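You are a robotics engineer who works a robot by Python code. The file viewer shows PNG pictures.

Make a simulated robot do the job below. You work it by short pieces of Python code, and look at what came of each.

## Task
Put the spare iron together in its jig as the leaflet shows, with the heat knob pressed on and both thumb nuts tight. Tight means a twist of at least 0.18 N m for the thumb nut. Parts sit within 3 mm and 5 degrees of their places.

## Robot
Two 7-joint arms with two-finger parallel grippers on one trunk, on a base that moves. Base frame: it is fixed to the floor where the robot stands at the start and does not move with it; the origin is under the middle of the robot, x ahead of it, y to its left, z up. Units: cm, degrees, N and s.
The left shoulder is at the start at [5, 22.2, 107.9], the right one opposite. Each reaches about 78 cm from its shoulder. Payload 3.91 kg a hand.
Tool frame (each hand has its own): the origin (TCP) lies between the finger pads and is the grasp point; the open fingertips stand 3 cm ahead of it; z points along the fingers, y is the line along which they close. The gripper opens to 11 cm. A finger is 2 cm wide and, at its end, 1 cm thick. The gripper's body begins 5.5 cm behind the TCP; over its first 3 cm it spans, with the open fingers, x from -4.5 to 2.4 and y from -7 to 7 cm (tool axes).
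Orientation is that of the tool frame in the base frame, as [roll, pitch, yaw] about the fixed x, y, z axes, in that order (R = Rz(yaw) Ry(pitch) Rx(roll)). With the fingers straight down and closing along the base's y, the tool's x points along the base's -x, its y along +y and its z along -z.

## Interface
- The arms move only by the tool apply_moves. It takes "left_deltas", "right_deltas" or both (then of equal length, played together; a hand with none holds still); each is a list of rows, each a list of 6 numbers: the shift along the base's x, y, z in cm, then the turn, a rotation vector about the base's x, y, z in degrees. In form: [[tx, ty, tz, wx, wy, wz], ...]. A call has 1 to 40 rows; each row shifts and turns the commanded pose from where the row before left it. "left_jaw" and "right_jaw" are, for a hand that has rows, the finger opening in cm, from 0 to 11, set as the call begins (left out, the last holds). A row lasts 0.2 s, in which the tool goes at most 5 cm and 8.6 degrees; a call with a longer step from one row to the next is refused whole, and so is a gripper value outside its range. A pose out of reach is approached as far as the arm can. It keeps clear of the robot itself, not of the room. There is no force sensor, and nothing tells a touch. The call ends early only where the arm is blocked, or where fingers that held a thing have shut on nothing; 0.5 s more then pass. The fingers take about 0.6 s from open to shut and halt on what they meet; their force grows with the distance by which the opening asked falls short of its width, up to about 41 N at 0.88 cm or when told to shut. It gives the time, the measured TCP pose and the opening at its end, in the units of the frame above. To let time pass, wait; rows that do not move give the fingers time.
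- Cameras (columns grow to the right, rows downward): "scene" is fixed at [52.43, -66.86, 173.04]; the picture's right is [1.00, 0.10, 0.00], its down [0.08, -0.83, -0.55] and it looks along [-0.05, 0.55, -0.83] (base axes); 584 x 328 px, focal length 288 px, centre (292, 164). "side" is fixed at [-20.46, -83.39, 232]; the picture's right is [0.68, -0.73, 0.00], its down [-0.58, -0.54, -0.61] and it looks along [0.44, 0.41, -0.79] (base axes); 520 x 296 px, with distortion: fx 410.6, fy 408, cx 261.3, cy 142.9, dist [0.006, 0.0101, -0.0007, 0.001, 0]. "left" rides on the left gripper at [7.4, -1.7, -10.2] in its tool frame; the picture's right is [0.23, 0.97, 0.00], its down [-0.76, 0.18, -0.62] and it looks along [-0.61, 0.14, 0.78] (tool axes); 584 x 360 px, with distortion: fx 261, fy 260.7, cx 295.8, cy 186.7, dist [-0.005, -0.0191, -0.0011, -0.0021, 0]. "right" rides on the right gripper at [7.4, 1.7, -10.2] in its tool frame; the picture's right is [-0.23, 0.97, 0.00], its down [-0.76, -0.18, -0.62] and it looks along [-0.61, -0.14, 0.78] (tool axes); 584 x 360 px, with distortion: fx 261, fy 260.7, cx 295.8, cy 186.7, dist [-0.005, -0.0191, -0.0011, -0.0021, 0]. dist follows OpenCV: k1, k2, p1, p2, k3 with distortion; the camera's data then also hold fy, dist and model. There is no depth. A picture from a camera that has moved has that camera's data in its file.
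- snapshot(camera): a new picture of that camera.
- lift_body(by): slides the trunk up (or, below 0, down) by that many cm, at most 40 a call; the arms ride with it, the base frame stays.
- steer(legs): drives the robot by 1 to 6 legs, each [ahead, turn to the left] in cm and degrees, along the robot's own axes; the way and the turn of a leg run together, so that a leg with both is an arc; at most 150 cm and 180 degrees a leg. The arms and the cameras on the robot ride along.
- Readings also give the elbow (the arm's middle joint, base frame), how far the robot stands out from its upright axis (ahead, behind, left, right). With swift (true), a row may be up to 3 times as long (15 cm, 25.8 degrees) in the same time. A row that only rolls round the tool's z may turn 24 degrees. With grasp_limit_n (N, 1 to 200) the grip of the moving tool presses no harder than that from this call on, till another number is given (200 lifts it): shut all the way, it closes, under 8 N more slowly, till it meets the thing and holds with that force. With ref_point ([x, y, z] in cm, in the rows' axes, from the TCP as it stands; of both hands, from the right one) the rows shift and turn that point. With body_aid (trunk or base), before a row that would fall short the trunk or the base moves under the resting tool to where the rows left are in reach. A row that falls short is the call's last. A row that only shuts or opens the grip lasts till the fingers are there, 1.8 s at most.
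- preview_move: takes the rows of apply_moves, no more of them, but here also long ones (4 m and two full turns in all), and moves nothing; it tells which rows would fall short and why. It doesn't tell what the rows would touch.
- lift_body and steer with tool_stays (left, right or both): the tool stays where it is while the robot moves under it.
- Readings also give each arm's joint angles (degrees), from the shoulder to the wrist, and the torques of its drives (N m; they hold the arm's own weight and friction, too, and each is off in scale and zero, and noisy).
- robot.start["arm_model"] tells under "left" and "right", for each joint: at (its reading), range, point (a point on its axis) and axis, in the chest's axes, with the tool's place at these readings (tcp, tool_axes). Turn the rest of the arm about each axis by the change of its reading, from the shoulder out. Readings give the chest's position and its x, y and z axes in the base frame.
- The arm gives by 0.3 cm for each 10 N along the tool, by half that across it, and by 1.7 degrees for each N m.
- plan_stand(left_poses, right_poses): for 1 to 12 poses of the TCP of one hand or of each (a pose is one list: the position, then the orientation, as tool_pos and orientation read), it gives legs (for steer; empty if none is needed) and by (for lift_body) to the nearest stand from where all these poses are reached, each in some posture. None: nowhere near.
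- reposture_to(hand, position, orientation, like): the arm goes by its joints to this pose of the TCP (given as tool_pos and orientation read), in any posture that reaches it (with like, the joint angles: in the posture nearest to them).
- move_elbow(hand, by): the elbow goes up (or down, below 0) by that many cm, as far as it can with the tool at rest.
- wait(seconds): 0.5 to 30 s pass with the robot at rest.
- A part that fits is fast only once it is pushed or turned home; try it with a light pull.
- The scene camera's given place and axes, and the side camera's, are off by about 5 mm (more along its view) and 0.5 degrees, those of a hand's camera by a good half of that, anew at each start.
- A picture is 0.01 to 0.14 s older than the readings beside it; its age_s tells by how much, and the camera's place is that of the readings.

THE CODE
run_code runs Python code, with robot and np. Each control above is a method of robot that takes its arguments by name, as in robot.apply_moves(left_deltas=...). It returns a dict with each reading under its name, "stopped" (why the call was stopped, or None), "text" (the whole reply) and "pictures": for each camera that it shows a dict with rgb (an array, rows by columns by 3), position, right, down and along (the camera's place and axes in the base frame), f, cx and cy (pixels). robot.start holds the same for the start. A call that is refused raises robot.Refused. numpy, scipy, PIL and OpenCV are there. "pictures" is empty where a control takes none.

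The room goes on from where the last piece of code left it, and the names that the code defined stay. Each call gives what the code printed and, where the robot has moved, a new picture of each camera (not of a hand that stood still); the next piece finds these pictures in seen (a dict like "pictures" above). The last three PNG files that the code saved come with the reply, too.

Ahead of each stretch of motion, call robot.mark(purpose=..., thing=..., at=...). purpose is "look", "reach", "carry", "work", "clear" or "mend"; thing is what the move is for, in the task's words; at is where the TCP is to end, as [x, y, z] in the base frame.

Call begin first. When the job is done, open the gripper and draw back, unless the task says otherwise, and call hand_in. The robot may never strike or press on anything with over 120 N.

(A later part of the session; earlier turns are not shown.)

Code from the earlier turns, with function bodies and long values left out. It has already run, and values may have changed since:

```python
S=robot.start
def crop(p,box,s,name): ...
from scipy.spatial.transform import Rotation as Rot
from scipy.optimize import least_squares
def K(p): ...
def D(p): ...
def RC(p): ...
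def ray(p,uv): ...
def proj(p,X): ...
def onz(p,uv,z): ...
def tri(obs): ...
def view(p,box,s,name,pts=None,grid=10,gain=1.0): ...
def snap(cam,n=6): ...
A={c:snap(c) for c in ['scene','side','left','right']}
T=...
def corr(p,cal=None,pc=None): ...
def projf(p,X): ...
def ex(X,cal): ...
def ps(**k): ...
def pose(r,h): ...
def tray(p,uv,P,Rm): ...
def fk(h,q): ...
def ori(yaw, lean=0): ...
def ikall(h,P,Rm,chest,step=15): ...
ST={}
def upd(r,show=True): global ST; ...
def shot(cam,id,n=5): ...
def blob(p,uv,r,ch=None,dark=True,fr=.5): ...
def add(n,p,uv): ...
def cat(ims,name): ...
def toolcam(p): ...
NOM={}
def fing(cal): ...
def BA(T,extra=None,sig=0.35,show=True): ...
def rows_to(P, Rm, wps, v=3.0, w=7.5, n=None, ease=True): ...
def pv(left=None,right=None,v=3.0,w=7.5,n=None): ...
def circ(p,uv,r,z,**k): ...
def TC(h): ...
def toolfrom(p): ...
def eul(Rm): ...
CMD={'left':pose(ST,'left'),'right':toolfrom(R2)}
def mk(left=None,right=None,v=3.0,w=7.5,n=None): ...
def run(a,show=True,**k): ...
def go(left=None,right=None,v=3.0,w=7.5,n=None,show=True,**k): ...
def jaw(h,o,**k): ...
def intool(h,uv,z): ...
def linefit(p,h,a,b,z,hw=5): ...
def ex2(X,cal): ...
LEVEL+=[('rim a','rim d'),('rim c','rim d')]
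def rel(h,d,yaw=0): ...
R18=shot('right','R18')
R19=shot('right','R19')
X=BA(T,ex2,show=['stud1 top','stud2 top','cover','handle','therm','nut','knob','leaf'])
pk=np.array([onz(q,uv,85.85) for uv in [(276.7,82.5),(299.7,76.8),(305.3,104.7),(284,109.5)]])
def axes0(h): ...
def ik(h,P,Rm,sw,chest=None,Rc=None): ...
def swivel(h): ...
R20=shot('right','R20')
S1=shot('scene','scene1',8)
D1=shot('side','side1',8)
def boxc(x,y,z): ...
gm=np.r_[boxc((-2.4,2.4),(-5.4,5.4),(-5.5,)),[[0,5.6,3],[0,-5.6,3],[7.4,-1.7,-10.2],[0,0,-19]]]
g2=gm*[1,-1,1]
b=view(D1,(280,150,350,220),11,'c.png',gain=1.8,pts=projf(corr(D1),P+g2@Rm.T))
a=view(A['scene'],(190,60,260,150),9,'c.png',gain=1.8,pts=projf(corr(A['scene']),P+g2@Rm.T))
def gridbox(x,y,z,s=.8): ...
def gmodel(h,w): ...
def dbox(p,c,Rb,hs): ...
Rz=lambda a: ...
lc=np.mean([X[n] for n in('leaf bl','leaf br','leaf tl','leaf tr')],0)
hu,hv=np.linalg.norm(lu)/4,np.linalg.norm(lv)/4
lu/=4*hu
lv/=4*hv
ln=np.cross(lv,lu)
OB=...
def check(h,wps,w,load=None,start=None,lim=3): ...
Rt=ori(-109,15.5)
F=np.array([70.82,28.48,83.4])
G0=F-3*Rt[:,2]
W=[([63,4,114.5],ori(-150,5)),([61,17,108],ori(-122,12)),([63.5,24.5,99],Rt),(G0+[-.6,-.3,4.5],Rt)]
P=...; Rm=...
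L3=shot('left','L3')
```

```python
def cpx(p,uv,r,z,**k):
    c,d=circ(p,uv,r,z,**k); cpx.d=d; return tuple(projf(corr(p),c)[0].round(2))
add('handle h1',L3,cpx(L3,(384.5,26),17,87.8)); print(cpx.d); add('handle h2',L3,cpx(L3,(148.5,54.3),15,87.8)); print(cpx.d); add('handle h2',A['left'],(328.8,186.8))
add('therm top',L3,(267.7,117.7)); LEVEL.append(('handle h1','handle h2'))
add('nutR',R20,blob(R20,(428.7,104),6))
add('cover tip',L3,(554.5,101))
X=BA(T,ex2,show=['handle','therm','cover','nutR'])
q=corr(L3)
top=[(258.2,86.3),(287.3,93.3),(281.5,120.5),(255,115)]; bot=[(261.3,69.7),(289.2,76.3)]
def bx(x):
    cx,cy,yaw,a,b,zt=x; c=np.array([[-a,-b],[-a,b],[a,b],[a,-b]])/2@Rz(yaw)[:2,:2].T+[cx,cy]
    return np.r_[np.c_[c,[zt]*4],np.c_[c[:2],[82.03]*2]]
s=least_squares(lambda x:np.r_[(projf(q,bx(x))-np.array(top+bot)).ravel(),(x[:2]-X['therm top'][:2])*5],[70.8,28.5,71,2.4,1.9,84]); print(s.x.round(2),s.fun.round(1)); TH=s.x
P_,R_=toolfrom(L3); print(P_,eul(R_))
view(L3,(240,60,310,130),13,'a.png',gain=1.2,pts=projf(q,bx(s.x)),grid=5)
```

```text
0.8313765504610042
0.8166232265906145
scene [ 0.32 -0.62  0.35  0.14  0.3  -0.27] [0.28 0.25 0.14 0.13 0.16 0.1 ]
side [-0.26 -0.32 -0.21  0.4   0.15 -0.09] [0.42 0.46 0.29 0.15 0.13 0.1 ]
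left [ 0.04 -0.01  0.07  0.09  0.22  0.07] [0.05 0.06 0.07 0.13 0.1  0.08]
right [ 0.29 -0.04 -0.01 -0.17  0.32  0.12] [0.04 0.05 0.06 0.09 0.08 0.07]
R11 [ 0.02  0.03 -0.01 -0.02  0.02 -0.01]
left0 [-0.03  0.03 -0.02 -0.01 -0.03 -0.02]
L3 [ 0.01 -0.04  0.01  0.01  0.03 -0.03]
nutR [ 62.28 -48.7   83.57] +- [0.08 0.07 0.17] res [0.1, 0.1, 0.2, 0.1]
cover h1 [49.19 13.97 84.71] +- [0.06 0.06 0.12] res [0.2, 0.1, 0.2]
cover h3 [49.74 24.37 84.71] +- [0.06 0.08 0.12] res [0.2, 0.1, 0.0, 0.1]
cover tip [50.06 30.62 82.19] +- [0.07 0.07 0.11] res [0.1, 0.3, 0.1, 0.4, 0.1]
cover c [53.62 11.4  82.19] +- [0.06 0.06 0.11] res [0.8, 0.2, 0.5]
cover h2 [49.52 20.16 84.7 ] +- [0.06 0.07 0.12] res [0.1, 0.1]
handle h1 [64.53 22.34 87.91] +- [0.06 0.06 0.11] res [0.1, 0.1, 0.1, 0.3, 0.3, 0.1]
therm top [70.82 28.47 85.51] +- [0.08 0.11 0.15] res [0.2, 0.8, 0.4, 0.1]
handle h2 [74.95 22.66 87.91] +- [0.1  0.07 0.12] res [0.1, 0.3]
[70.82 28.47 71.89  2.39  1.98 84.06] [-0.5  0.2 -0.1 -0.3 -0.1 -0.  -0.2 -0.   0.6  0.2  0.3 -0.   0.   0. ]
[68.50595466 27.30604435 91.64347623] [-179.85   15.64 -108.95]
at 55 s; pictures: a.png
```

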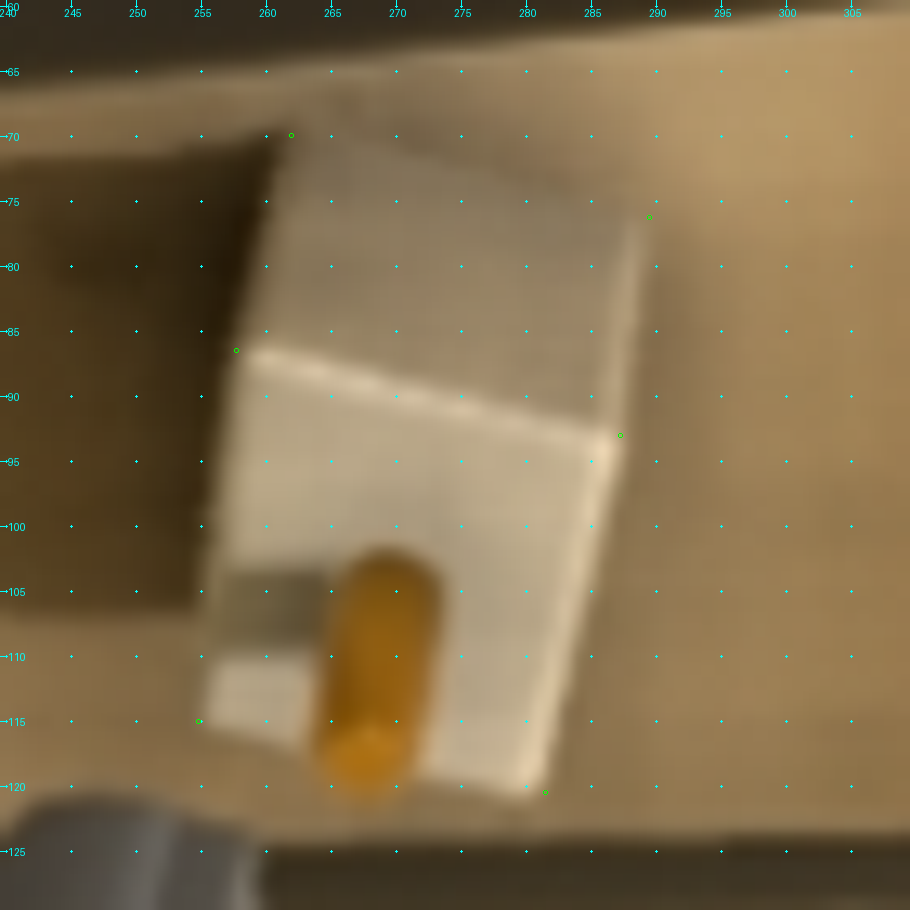

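```python
CMD['left']=(P_,R_)
Rt=ori(-108.1,15.5); F=np.array([70.82,28.47,83.3]); G0=F-3*Rt[:,2]
W=[(G0+[0,0,2.3],Rt),(G0,Rt)]; check('left',W,4.2)
r=go(left=W,v=1.6)
L4=shot('left','L4')
r=jaw('left',0,grasp_limit_n=28)
L5=shot('left','L5')
pts=projf(corr(L4),np.r_[bx(TH),[X['therm top']]])
a=view(L4,(245,100,355,200),8,'a.png',gain=1.3,pts=pts); b=view(L5,(245,100,355,200),8,'a.png',gain=1.3,pts=pts); cat([a,b],'a.png')
```

```text
('fing', 'wallL') 1.72 [70.6 27.7 87.9]
('fing', 'handle') 1.12 [70.6 27.7 86.2]
('rail', 'wallL') 1.91 [70.6 27.7 87.9]
('box', 'wallL') 0.95 [70.6 27.7 87.9]
('cam', 'leaf') 1.18 [69.8 27.6 89.7]
('arm', 'leaf') 2.42 [70.6 27.7 86.2]
('fing', 'table') 1.03 [70.6 27.7 86.2]
t 56.2 left [70.72, 27.64, 86.19] [179.8, 15.3, -108.1] open 4.19 err [ 0.15 -0.07 -0.  ] [-0.13  0.25  0.05] elb [42.54, 16.18, 113.59] 
    q [77.5, 43.5, -100.1, 38.0, -95.8, 65.1, -112.3] tq [13.44, 2.39, 3.17, -1.36, -0.31, -0.06, -0.05] chest z 118.74
t 57.8 left [70.69, 27.67, 86.17] [179.8, 15.3, -108.1] open 1.88 err [ 0.12 -0.04 -0.02] [-0.13  0.25  0.05] elb [42.49, 16.16, 113.61] 
    q [77.5, 43.6, -100.1, 38.1, -95.8, 65.1, -112.3] tq [14.05, 2.3, 2.78, -1.61, -0.27, 0.04, -0.08] chest z 118.74
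at 58 s; pictures: scene, left, side, a.png
```

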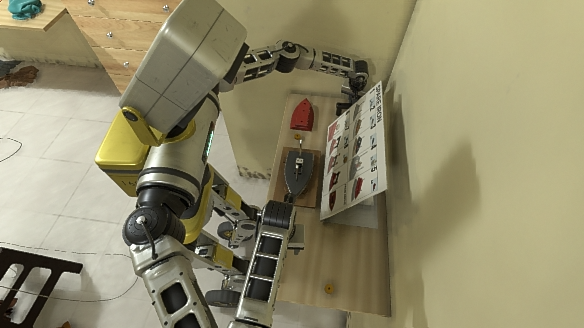

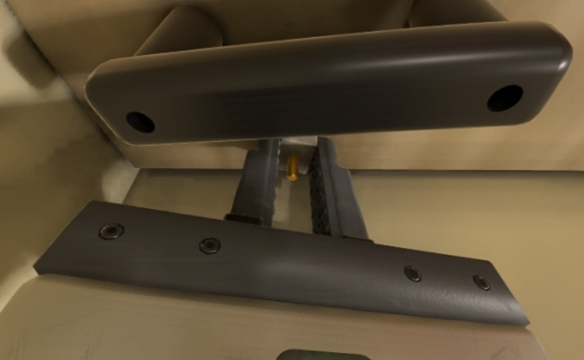

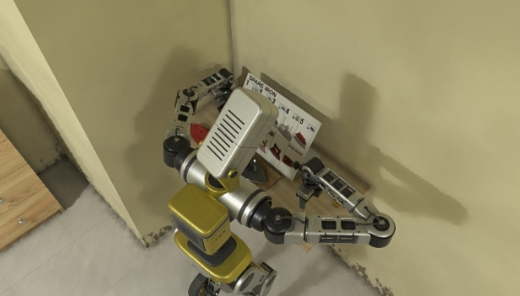

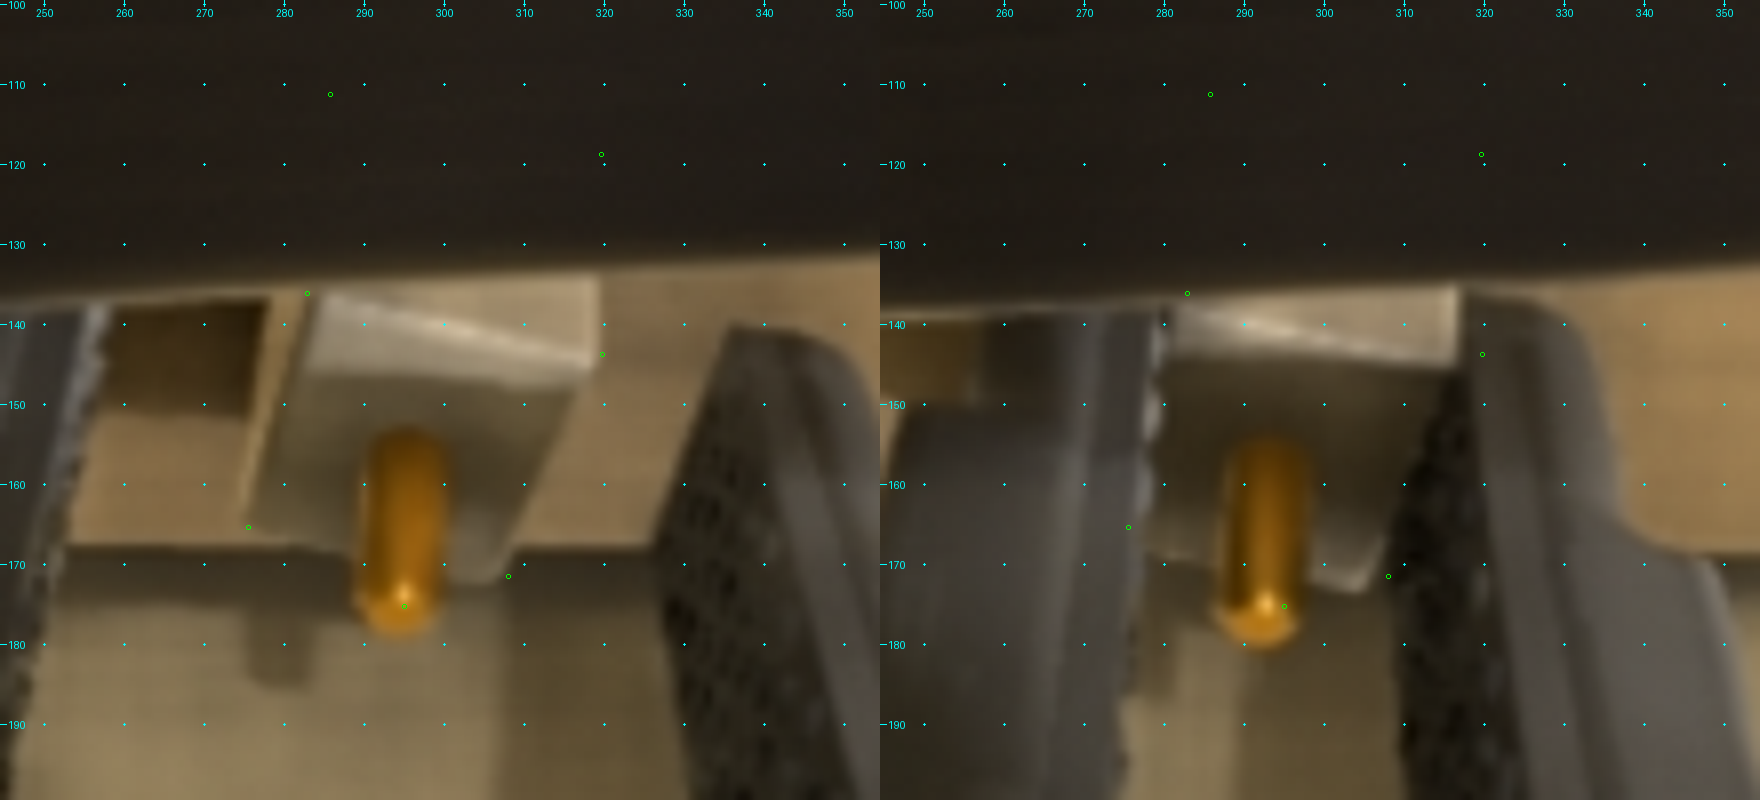

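```python
add('handle h1',L4,cpx(L4,(505,98),27,87.9)); print(cpx.d); add('handle h2',L4,cpx(L4,(140.5,121.5),22,87.9)); print(cpx.d); add('therm top',L4,(294.1,176.2))
robot.mark(purpose='carry',thing='thermostat',at=[49.92,-9.3,89.1])
Rp=ori(87.9,15.4)
W=[(G0+[0,0,2.3],Rt),(G0+[-2,-.5,5.5],Rt),([62,23.5,97],ori(-100,15.4)),([55,14,100.5],ori(-55,15.4)),([51,3,101],ori(10,15.4)),([49.9,-8.5,101],ori(80,15.4)),([49.92,-9.3,98],Rp),([49.92,-9.3,92.4],Rp)]
load=gridbox((-1.5,1.5),(-1,1),(2,4.6))
check('left',W+[([49.92,-9.3,89],Rp)],2,load=load)
a=mk(left=W,v=2.6,w=7.5); print(len(a['left_deltas']))
t=robot.preview_move(**a)['text']; print(t)
for P,Rm in W: print(*ik('left',P,Rm,100))
```

```text
0.8282101601919911
0.8251478881148736
('fing', 'wallL') 2.02 [70.6 27.7 86.5]
('fing', 'table') 1.38 [70.6 27.7 86.5]
('fing', 'handle') 1.51 [70.6 27.7 86.5]
('rail', 'wallL') 1.91 [70.6 27.7 86.5]
('box', 'wallL') 0.95 [70.6 27.7 86.5]
('cam', 'leaf') 1.14 [69.8 27.5 89.8]
('arm', 'leaf') 2.44 [70.6 27.7 86.5]
('load', 'wallL') 1.43 [70.6 27.7 86.5]
('load', 'table') -0.3 [70.6 27.7 86.5]
('load', 'handle') 1.89 [66.2 25.9 93.6]
('load', 'stud2') 1.3 [ 50.3  -4.  101. ]
('fing', 'stud2') 2.77 [49.9 -9.3 89.3]
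('load', 'stud1') 2.0 [49.9 -9.3 97.7]
('rail', 'stud2') 1.15 [49.9 -9.3 89. ]
('box', 'stud1') 2.04 [49.9 -9.3 89. ]
35
every row is in reach
[  78.   47.  -95.   44. -101.   69. -110.] [ 41.6  17.5 114.2] []
[  84.   54.  -98.   57. -101.   72. -105.] [ 38.9  20.  116.4] []
[  99.   67. -109.   86. -101.   81.  -84.] [ 33.1  23.4 120.2] []
[ 111.   67. -115.  105.  -90.   96.  -23.] [ 32.6  23.3 122.6] []
[ 110.   63. -113.  114.  -71.   91.   54.] [ 34.3  22.5 123.1] []
[ 108.   59. -109.  128.  -75.   69.  142.] [ 36.6  21.2 123.5] []
[ 102.   58. -110.  130.  -83.   65.  153.] [ 37.3  21.  121.9] []
[  92.   57. -110.  127.  -94.   61.  154.] [ 38.1  20.7 118.7] []
at 58 s; pictures: scene, side
```

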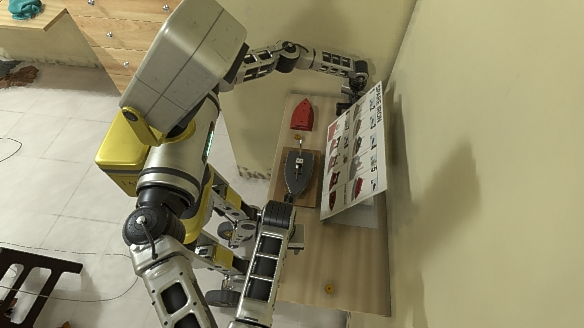

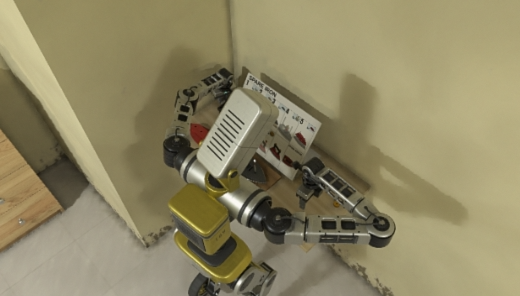

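```python
W[4]=([51,3,101.7],W[4][1]); W[5]=([49.9,-8.5,101.7],W[5][1])
r=go(left=W,v=2.6,w=7.5)
L6=shot('left','L6')
pts=projf(corr(L6),np.r_[pk,[X['stud1 top'],X['stud2 top']]])
view(L6,(230,50,370,240),6.5,'a.png',gain=1.4,pts=pts)
```

```text
t 65.2 left [50.11, -9.04, 92.42] [179.8, 15.3, 87.6] open 1.88 err [0.19 0.26 0.02] [ 0.09 -0.2  -0.25] elb [37.5, 20.93, 117.6] 
    q [86.7, 57.6, -104.5, 126.8, -95.0, 63.6, 152.4] tq [9.27, 0.91, 5.04, 0.92, 0.02, -0.08, 0.04] chest z 118.99
at 65 s; pictures: scene, left, side, a.png
```

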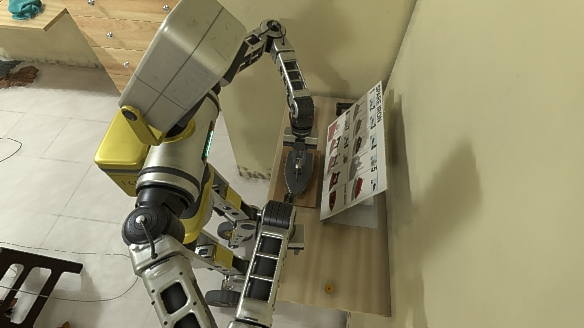

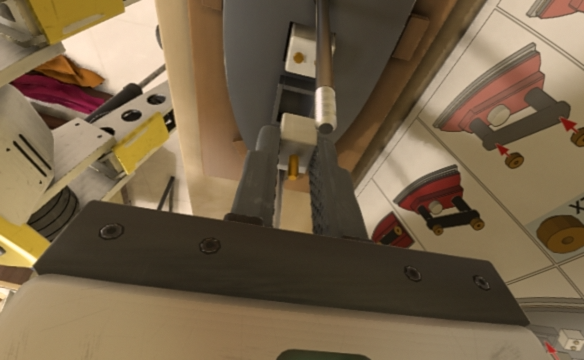

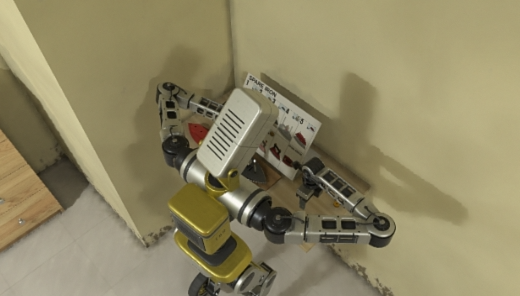

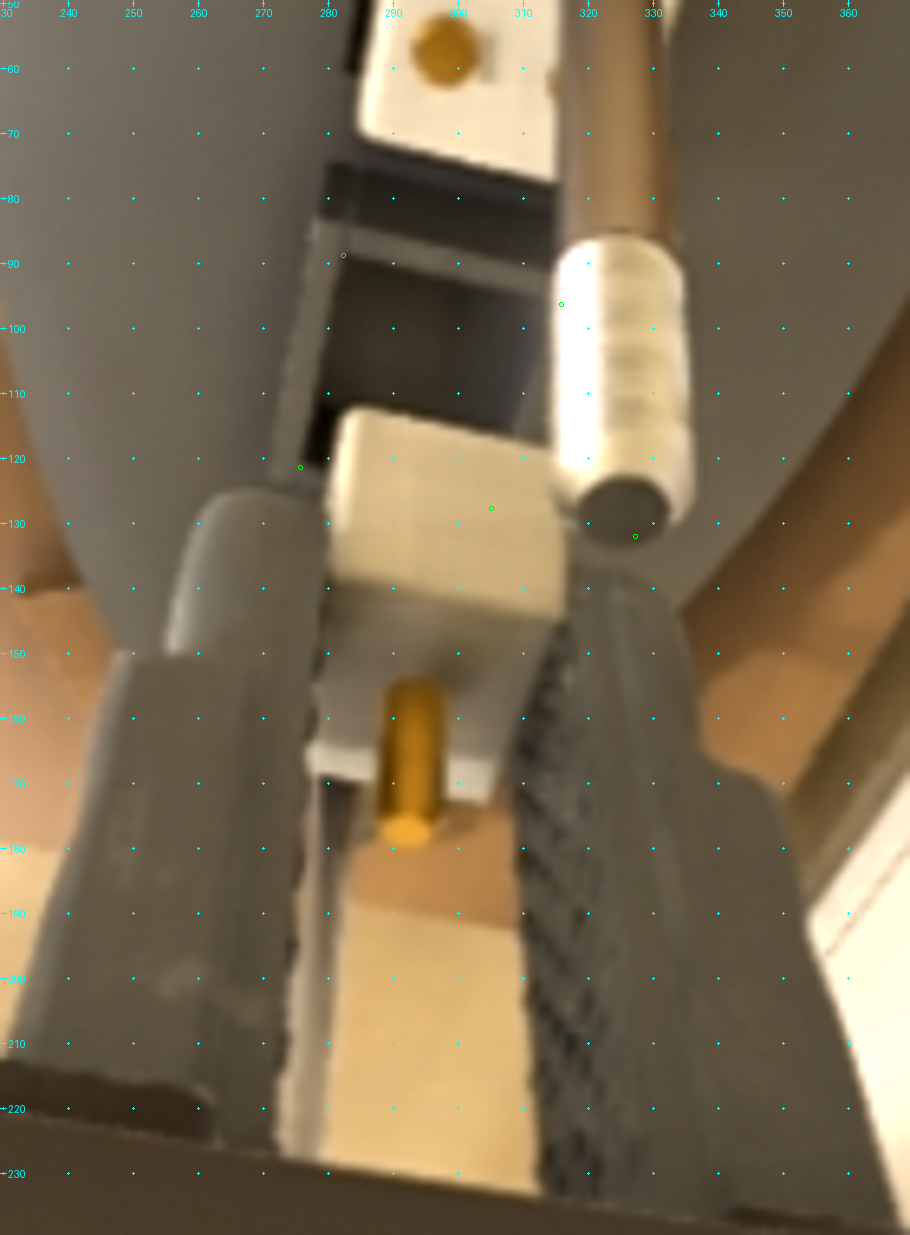

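```python
add('stud2 top',L6,(325.2,128.2))
add('pk a',L6,(282.3,88.2)); add('pk a',R19,(276.7,82.5)); add('pk d',L6,(276,120.7)); add('pk d',R19,(284,109.5))
add('pk A',L6,(277.7,83)); add('pk A',R19,(273.2,80.2))
add('screw',L6,blob(L6,(298,57.3),9,ch=[0,0,1])); add('screw',R19,blob(R19,(275.3,55.4),6,ch=[0,0,1])); add('screw',R18,blob(R18,(263.2,115.3),10,ch=[0,0,1]))
LEVEL+=[('pk a','pk d'),('pk a','pk A')]
X=BA(T,ex2,show=['pk','screw','therm','stud2 top','handle'])
P4,R4_=toolfrom(L4); P6,R6_=toolfrom(L6); print(P4,eul(R4_),P6,eul(R6_))
# thermostat in tool frame
c0=R4_.T@(np.r_[X['therm top'][:2],X['therm top'][2]-3.48]-P4); M0=R4_.T@Rz(71.9)
loc=np.array([[-1.2,-1,0],[-1.2,-1,2.03],[-1.2,1,2.03],[1.2,1,2.03],[0,0,3.48]])
obs=np.array([(281.8,111.3),(280.5,138),(317,145.7),(305.3,173.3),(292.1,177.3)])
print(projf(TC('left'),c0+loc@M0.T).round(1))
def tp(x): return c0+M0@x[:3],M0@Rot.from_rotvec(np.radians(x[3:])).as_matrix()
s=least_squares(lambda x:np.r_[((projf(TC('left'),tp(x)[0]+loc@tp(x)[1].T)-obs)/.4).ravel(),x/np.array([.1,.15,.04,.5,1.5,.7])],np.zeros(6)); print(s.x.round(2),s.fun.round(1))
ct,Mt=tp(s.x); print('therm bottom',P6+R6_@ct,eul(R6_@Mt))
q=corr(R19); zr=X['pk a'][2]; pk=np.array([onz(q,uv,zr) for uv in [(276.7,82.5),(299.7,76.8),(305.3,104.7),(284,109.5)]]); print('pocket',pk.round(2),pk.mean(0))
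q=corr(L6); print([onz(q,uv,zr).round(2) for uv in [(282.3,88.2),(276,120.7),(313,95),(308.3,116),(313.5,102)]])
view(L6,(265,75,335,150),14,'a.png',gain=2,grid=5,pts=projf(TC('left'),ct+loc@Mt.T))
```

```text
scene [ 0.35 -0.61  0.32  0.16  0.28 -0.27] [0.28 0.25 0.14 0.13 0.16 0.1 ]
side [-0.24 -0.32 -0.28  0.4   0.14 -0.09] [0.41 0.46 0.29 0.15 0.13 0.1 ]
left [0.06 0.03 0.07 0.18 0.21 0.07] [0.04 0.05 0.06 0.11 0.09 0.07]
right [ 0.27 -0.06 -0.01 -0.21  0.36  0.12] [0.04 0.05 0.06 0.08 0.08 0.07]
left0 [-0.03  0.05 -0.01 -0.03 -0.03 -0.03]
L3 [ 0.01 -0.03  0.02 -0.01  0.02 -0.02]
L4 [ 0.01 -0.03 -0.01  0.02  0.02 -0.  ]
stud2 top [50.13 -3.84 94.89] +- [0.03 0.03 0.07] res [0.1, 0.1, 0.3, 0.1, 0.2, 0.1, 0.0, 0.0, 0.1, 0.1]
handle h1 [64.51 22.35 87.93] +- [0.05 0.05 0.09] res [0.1, 0.0, 0.1, 0.3, 0.4, 0.1, 0.0]
therm top [70.83 28.51 85.51] +- [0.06 0.09 0.11] res [0.2, 0.7, 0.6, 0.3, 0.3]
handle h2 [74.93 22.68 87.93] +- [0.08 0.06 0.1 ] res [0.2, 0.3, 0.1]
pk a [48.89 -8.75 85.89] +- [0.04 0.07 0.13] res [0.1, 0.2]
pk d [ 48.8  -11.36  85.89] +- [0.04 0.08 0.14] res [0.2, 0.3]
pk A [48.59 -8.47 85.88] +- [0.04 0.07 0.14] res [0.3, 0.4]
screw [49.5  -6.5  86.17] +- [0.03 0.06 0.14] res [0.2, 0.1, 0.3]
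[70.7256986  27.66476666 86.30917383] [ 179.68   15.39 -108.1 ] [50.07400095 -9.11583337 92.50038853] [179.79  15.2   87.61]
[[285.1 112.2]
 [282.2 137. ]
 [319.2 144.6]
 [307.5 172.4]
 [294.4 176.1]]
[-0.02 -0.14  0.06 -0.55  1.14 -0.51] [ 2.5  2.6 -1.7 -0.3 -0.2 -0.5 -0.2 -1.9 -0.1 -0.5 -0.2 -1.   1.4 -1.1
  0.8 -0.7]
therm bottom [50.05186699 -9.9155592  88.27600713] [ -0.66   1.33 -92.94]
pocket [[ 48.87  -8.74  85.89]
 [ 51.02  -8.8   85.89]
 [ 50.89 -11.44  85.89]
 [ 48.78 -11.37  85.89]] [ 49.8871806  -10.0895935   85.88868745]
[array([48.89, -8.75, 85.89]), array([ 48.82, -11.35,  85.89]), array([50.86, -8.81, 85.89]), array([ 50.92, -10.45,  85.89]), array([51.01, -9.3 , 85.89])]
at 65 s; pictures: a.png
```

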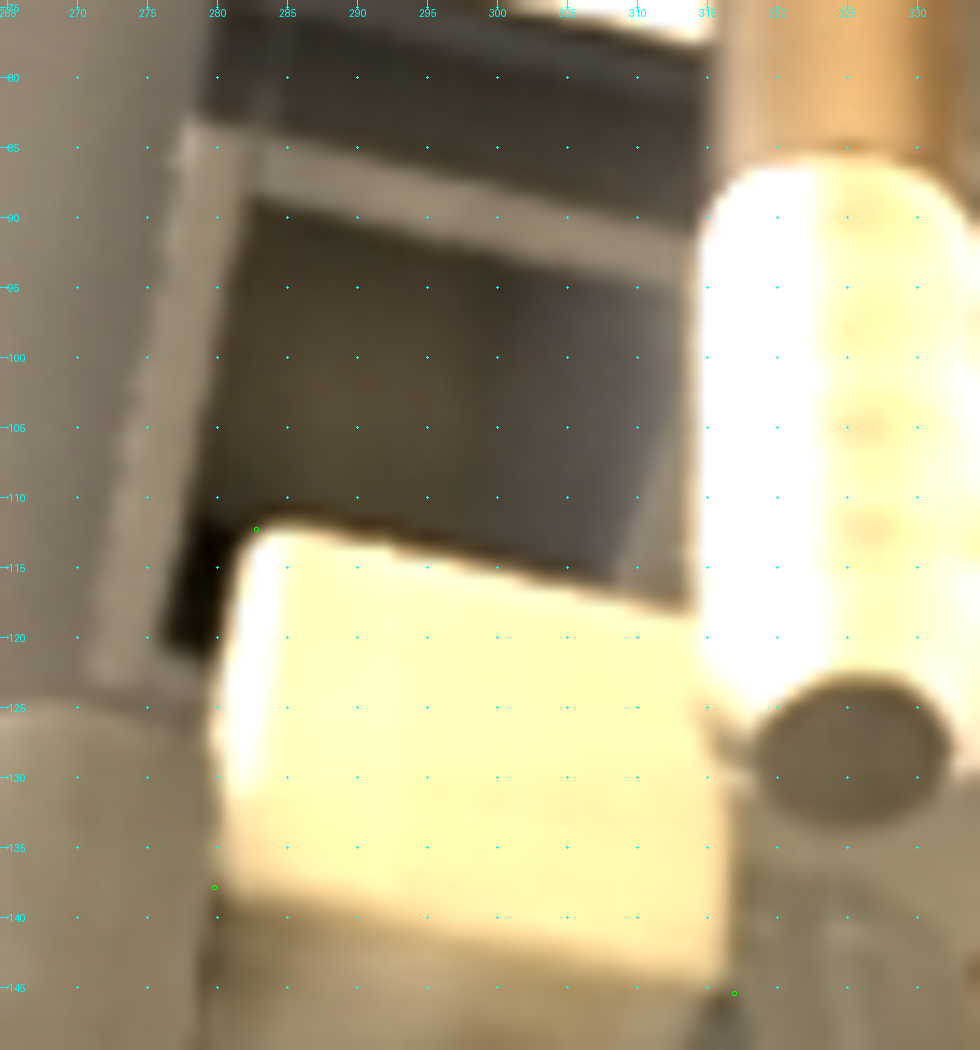

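```python
r=go(left=[rel('left',[-.15,-.16,-2.15],.4)],v=1.2)
L7=shot('left','L7')
view(L7,(262,85,345,185),11,'a.png',gain=1.5,grid=5,pts=projf(corr(L7),np.r_[pk,[X['stud2 top']]]))
```

```text
t 66.0 left [49.85, -9.33, 90.16] [180.0, 15.2, 88.1] open 1.88 err [ 0.08  0.13 -0.09] [ 0.2  -0.01 -0.2 ] elb [37.62, 20.77, 116.47] 
    q [83.8, 56.6, -105.8, 125.7, -98.5, 61.4, 153.4] tq [9.42, 0.55, 4.78, 0.88, 0.06, -0.15, -0.07] chest z 118.98
at 66 s; pictures: scene, left, side, a.png
```

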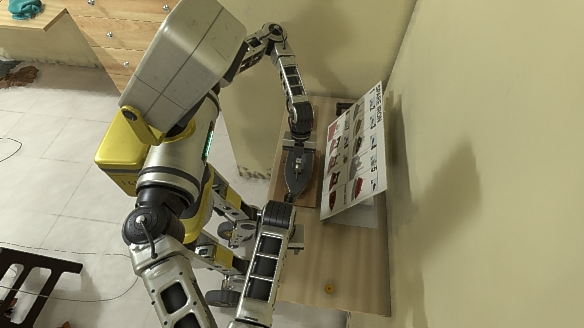

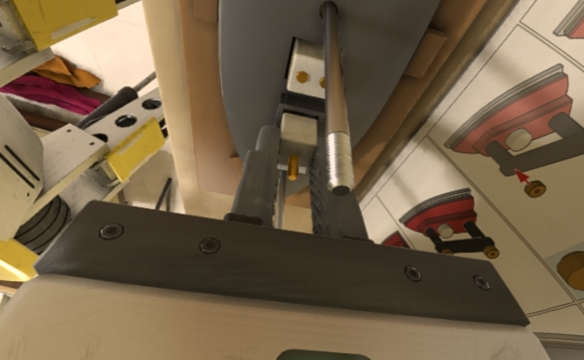

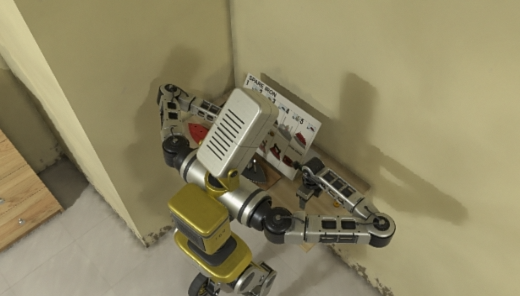

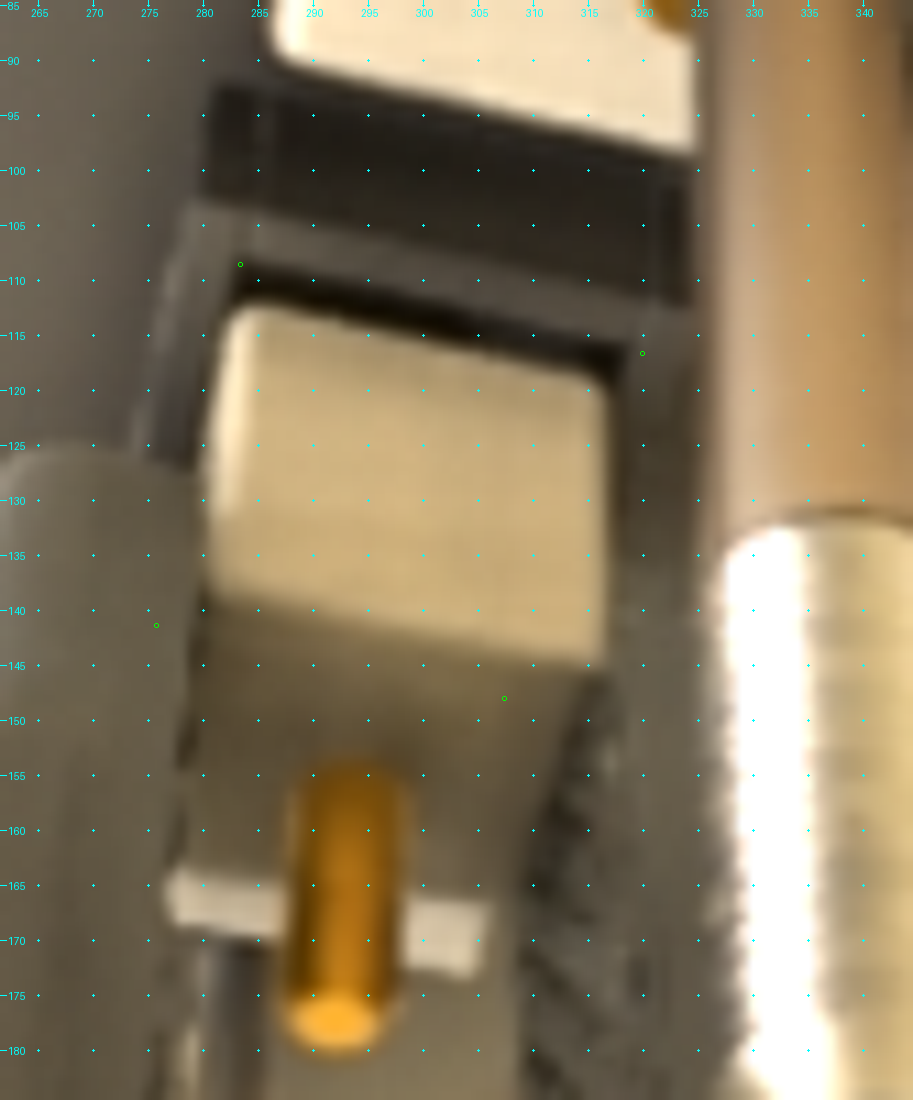

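```python
r=go(left=[rel('left',[.01,0,-.55])],v=.3)
L8=shot('left','L8')
if r['left_joint torques'][2]>3.8:
    r=go(left=[rel('left',[0,0,-.55])],v=.3)
L9=shot('left','L9')
a=view(L8,(262,85,345,185),9,'a.png',gain=1.5,grid=5); b=view(L9,(262,85,345,185),9,'a.png',gain=1.5,grid=5); cat([a,b],'a.png')
```

```text
t 66.8 left [49.92, -9.43, 89.77] [179.9, 15.1, 88.1] open 1.88 err [0.14 0.03 0.07] [ 0.3  -0.11 -0.17] elb [37.78, 20.51, 116.49] 
    q [83.2, 56.3, -106.0, 125.4, -99.4, 61.0, 153.8] tq [8.7, 0.68, 4.66, 1.78, 0.2, -0.41, -0.02] chest z 118.98
t 67.6 left [49.76, -9.37, 89.15] [180.0, 15.1, 88.1] open 1.88 err [-0.02  0.09  0.  ] [ 0.3  -0.01 -0.2 ] elb [38.28, 20.29, 115.92] 
    q [82.3, 56.0, -106.3, 124.9, -100.3, 60.4, 153.8] tq [8.96, -0.35, 4.93, 1.02, 0.11, -0.5, -0.01] chest z 118.98
at 68 s; pictures: scene, left, side, a.png
```

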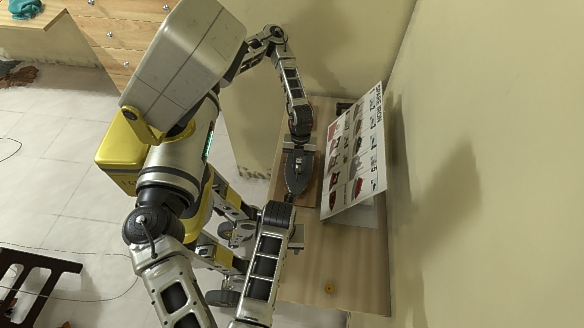

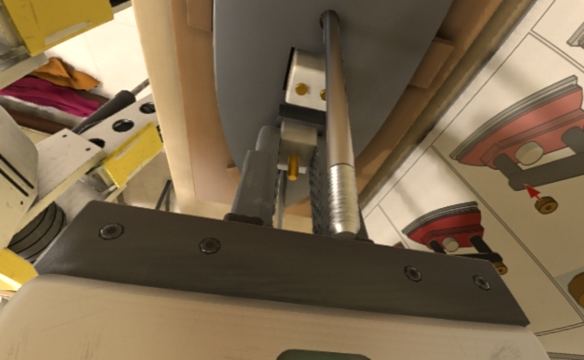

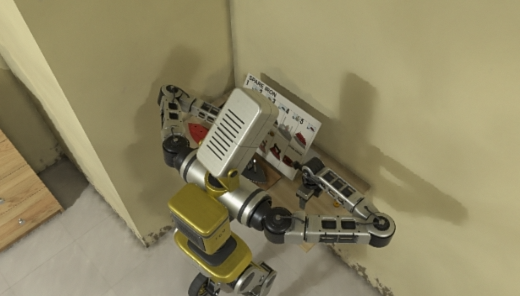

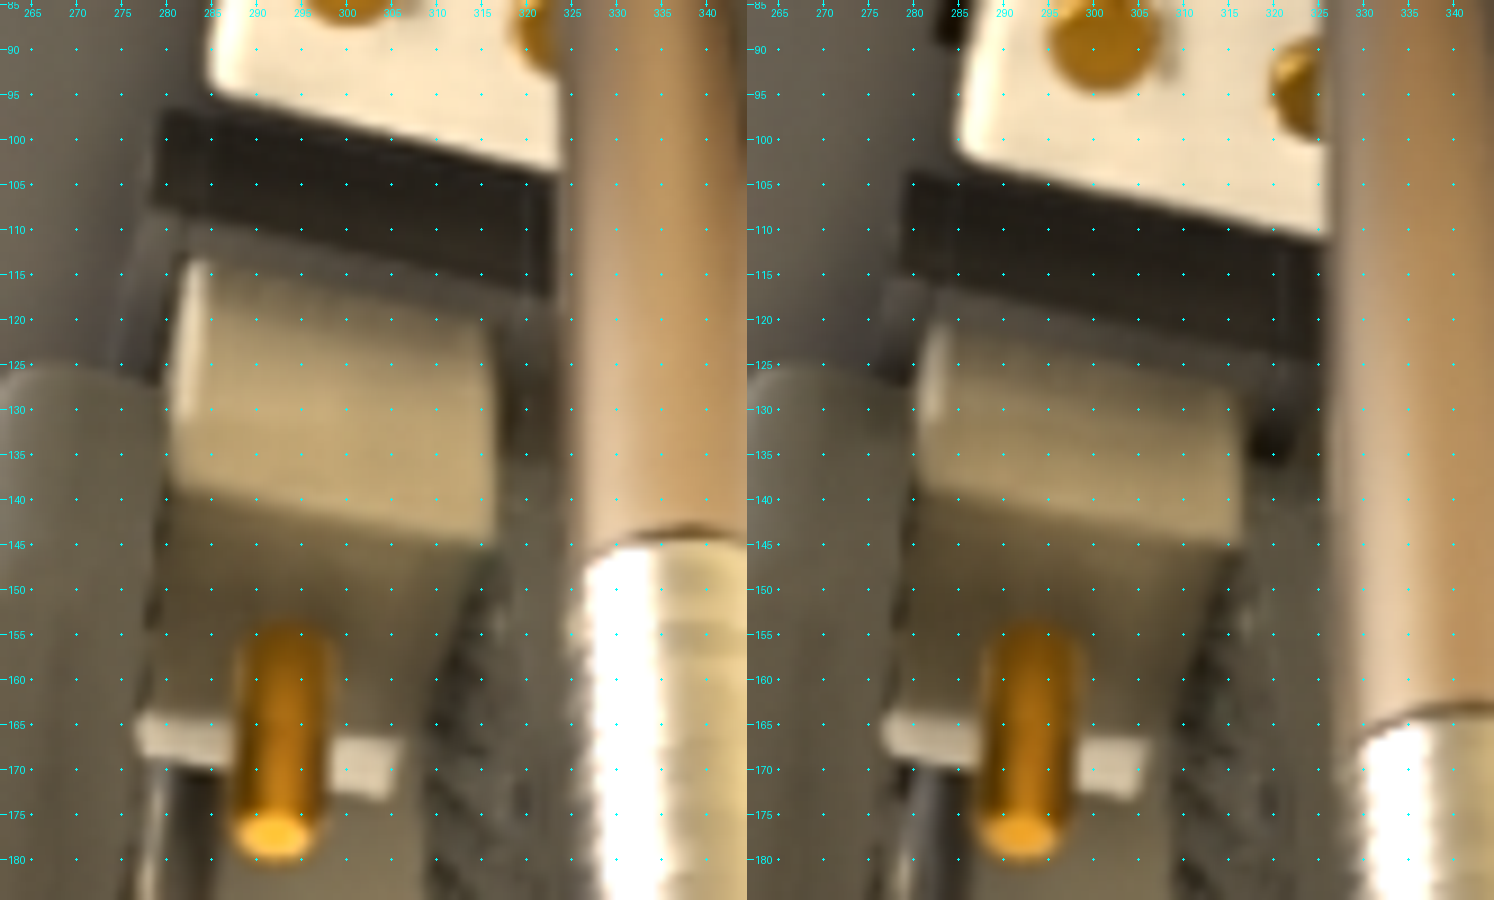

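```python
r=go(left=[rel('left',[0,0,-.25])],v=.3)
L10=shot('left','L10')
robot.mark(purpose='clear',thing='thermostat',at=[49.8,-9.4,100.5])
r=jaw('left',5)
L11=shot('left','L11')
W=[rel('left',[0,0,6]),([49.8,-8.5,100.6],ori(87.5,8))]; check('left',W,5)
r=go(left=W,v=3.2)
L12=shot('left','L12')
a=view(L10,(262,85,345,185),9,'a.png',gain=1.5,grid=5); b=view(L11,(262,85,345,185),9,'a.png',gain=1.5,grid=5); cat([a,b],'a.png')
view(L12,(230,0,370,200),6,'b.png',gain=1.3,pts=projf(corr(L12),np.array([X['stud1 top'],X['stud2 top'],[49.9,-10.08,88.27]])))
```

```text
t 68.0 left [49.77, -9.37, 89.13] [180.0, 15.2, 88.1] open 1.88 err [-0.01  0.09  0.23] [ 0.2  -0.01 -0.2 ] elb [37.73, 20.14, 115.84] 
    q [82.2, 56.0, -106.4, 124.8, -100.3, 60.3, 153.6] tq [8.46, 0.83, 4.59, 0.78, 0.21, -0.28, -0.11] chest z 118.99
t 68.5 left [49.76, -9.41, 88.82] [180.0, 15.1, 88.1] open 5.0 err [-0.02  0.05 -0.08] [ 0.3  -0.01 -0.2 ] elb [37.73, 20.14, 115.84] 
    q [82.0, 56.0, -106.5, 124.8, -100.6, 60.1, 153.7] tq [9.15, 0.58, 4.58, 1.23, 0.0, -0.22, -0.02] chest z 118.98
('rail', 'stud2') 1.32 [49.8 -9.5 89.2]
('box', 'stud1') 2.03 [49.8 -9.5 89.2]
t 69.9 left [49.8, -8.32, 100.73] [180.0, 8.0, 87.2] open 5.0 err [0.   0.18 0.13] [ 0.   0.  -0.3] elb [38.11, 20.74, 121.44] 
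    q [97.7, 56.4, -97.7, 130.0, -84.4, 79.0, 156.3] tq [8.89, -0.36, 4.64, -1.12, 0.04, 0.03, -0.1] chest z 119.23
at 70 s; pictures: scene, left, side, a.png, b.png
```

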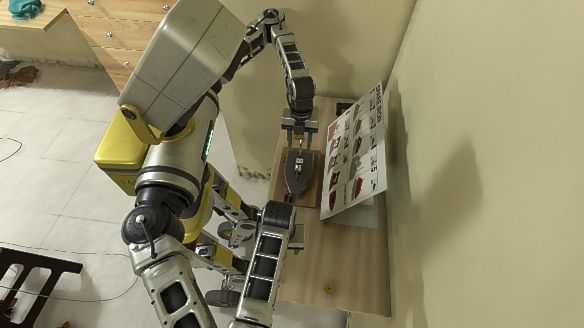

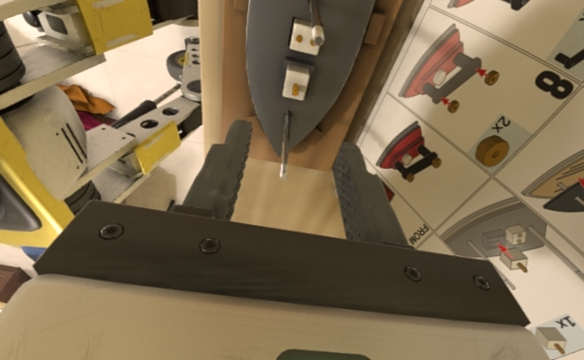

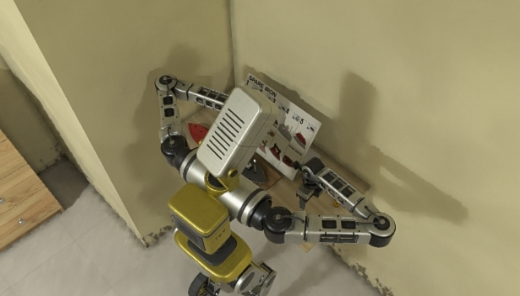

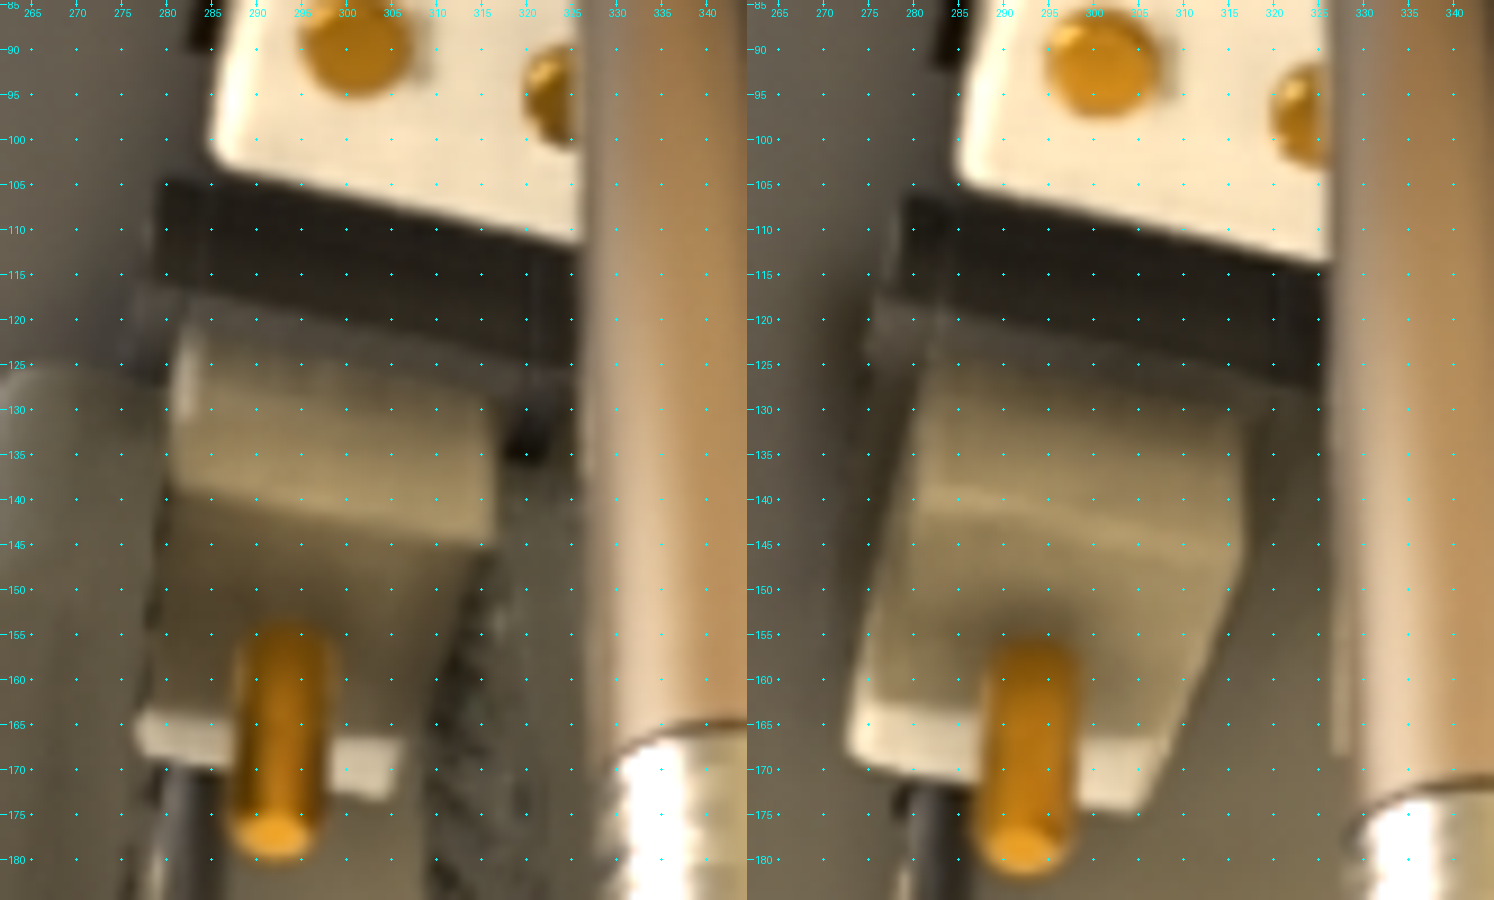

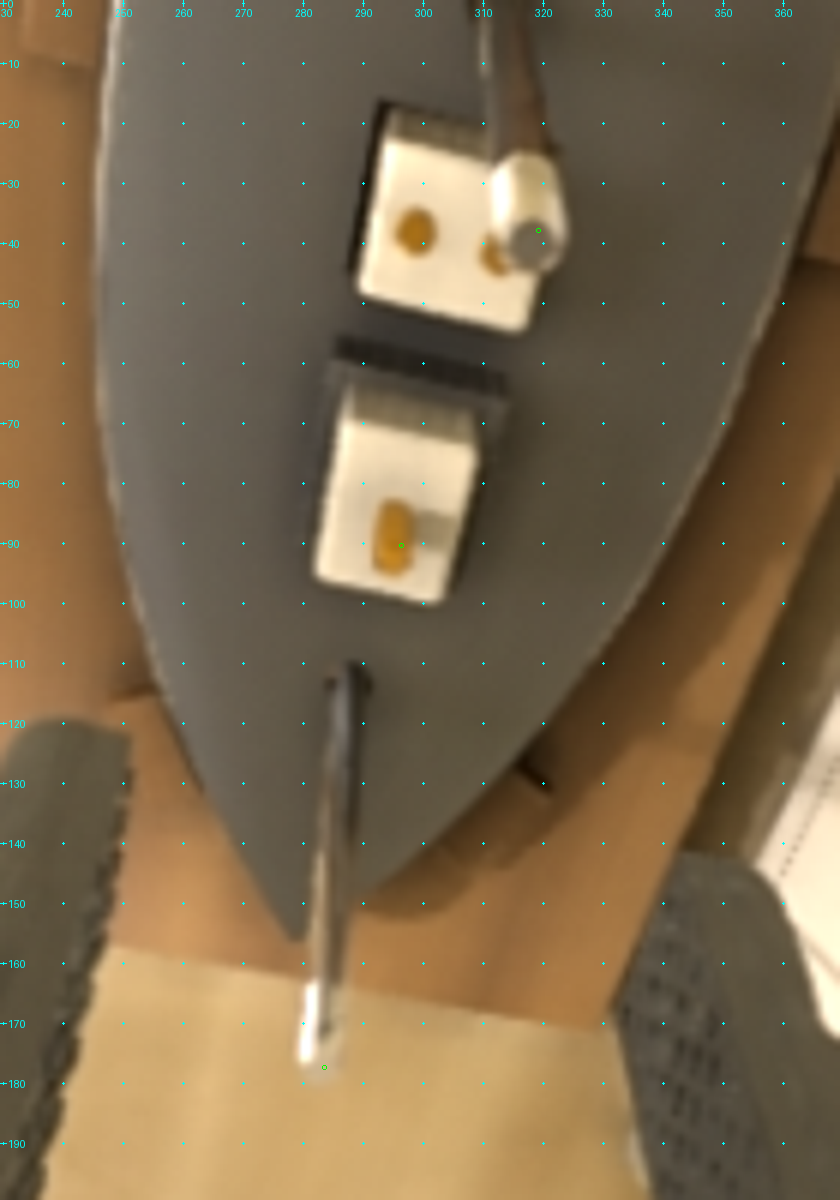

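```python
add('stud2 top',L12,(318.1,40.1)); add('stud1 top',L12,(282.7,178)); add('screw',L12,blob(L12,(298.8,38),6.5,ch=[0,0,1])); add('shaft',L12,(294.8,92))
add('shaft',L11,(292.3,179.3)); add('screw',L11,blob(L11,(301,91),10,ch=[0,0,1])); add('pk A',L11,(277.8,117.7))
X=BA(T,ex2,show=['pk','screw','shaft','stud2 top','stud1 top','cover'])
robot.mark(purpose='reach',thing='cover',at=[49.46,19.17,86.8])
W=[([49.7,2,100.5],ori(87,3)),([49.5,15,96],ori(87)),([49.46,19.17,91],ori(87))]
check('left',W,8.5); pv(left=W,v=4)
for P,Rm in W: print(*ik('left',P,Rm,95))
r=go(left=W,v=4,left_jaw=8.5)
L13=shot('left','L13')
view(L13,(180,0,420,240),5,'a.png',gain=1.3,pts=projf(corr(L13),np.array([X[n] for n in X if n.startswith('cover')])))
```

```text
scene [ 0.34 -0.6   0.34  0.15  0.29 -0.28] [0.28 0.25 0.14 0.13 0.16 0.1 ]
side [-0.24 -0.32 -0.25  0.4   0.15 -0.1 ] [0.41 0.46 0.29 0.15 0.13 0.1 ]
left [0.05 0.01 0.04 0.15 0.22 0.07] [0.04 0.05 0.06 0.1  0.09 0.07]
right [ 0.28 -0.05 -0.   -0.21  0.35  0.11] [0.04 0.04 0.06 0.08 0.07 0.06]
L3 [ 0.01 -0.03  0.03 -0.01  0.02 -0.02]
L4 [ 0.01 -0.02 -0.01  0.02  0.02 -0.  ]
L11 [-0.04 -0.03 -0.02  0.01 -0.02  0.01]
stud2 top [50.13 -3.86 94.91] +- [0.03 0.03 0.07] res [0.1, 0.1, 0.3, 0.1, 0.2, 0.1, 0.0, 0.0, 0.1, 0.2, 0.2]
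cover h1 [49.17 13.96 84.72] +- [0.05 0.06 0.11] res [0.2, 0.1, 0.2]
cover h3 [49.72 24.36 84.72] +- [0.06 0.08 0.12] res [0.2, 0.1, 0.0, 0.1]
cover tip [50.03 30.61 82.21] +- [0.06 0.06 0.1 ] res [0.1, 0.3, 0.1, 0.4, 0.1]
cover c [53.6  11.39 82.21] +- [0.05 0.06 0.1 ] res [0.7, 0.2, 0.5]
cover h2 [49.5  20.15 84.71] +- [0.06 0.07 0.12] res [0.1, 0.0]
stud1 top0 [ 49.75 -14.27  94.5 ] +- [0.04 0.04 0.09] res [0.6, 0.6, 0.2]
stud1 top [ 49.76 -14.25  94.89] +- [0.03 0.04 0.07] res [0.1, 0.3, 0.3, 0.1]
pk a [48.89 -8.76 85.93] +- [0.04 0.06 0.11] res [0.1, 0.2]
pk d [ 48.81 -11.37  85.93] +- [0.04 0.08 0.12] res [0.2, 0.3]
pk A [48.6  -8.48 85.92] +- [0.03 0.06 0.11] res [0.5, 0.3, 0.2]
screw [49.49 -6.53 86.16] +- [0.03 0.05 0.12] res [0.3, 0.0, 0.3, 0.1, 0.2]
shaft [49.83 -9.98 88.64] +- [0.03 0.08 0.11] res [0.2, 0.1]
9 rows: every row is in reach
[ 106.   72. -107.  128.  -86.   83.  138.] [ 30.3  24.3 121.6] []
[  96.   87. -105.  117.  -94.   82.  113.] [ 23.   25.6 119.1] []
[ 11.  85. -25. 108. -99.  78. 104.] [ 22.   25.5 116.3] []
t 72.2 left [49.65, 19.2, 90.96] [-179.9, 0.2, 87.1] open 8.52 err [ 0.19  0.03 -0.04] [-0.19  0.11  0.1 ] elb [22.58, 25.28, 118.55] 
    q [85.1, 87.8, -102.7, 108.0, -95.7, 73.2, 104.4] tq [6.01, 1.45, 5.27, -0.02, -0.1, 0.05, -0.04] chest z 119.23
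at 72 s; pictures: scene, left, side, a.png
```

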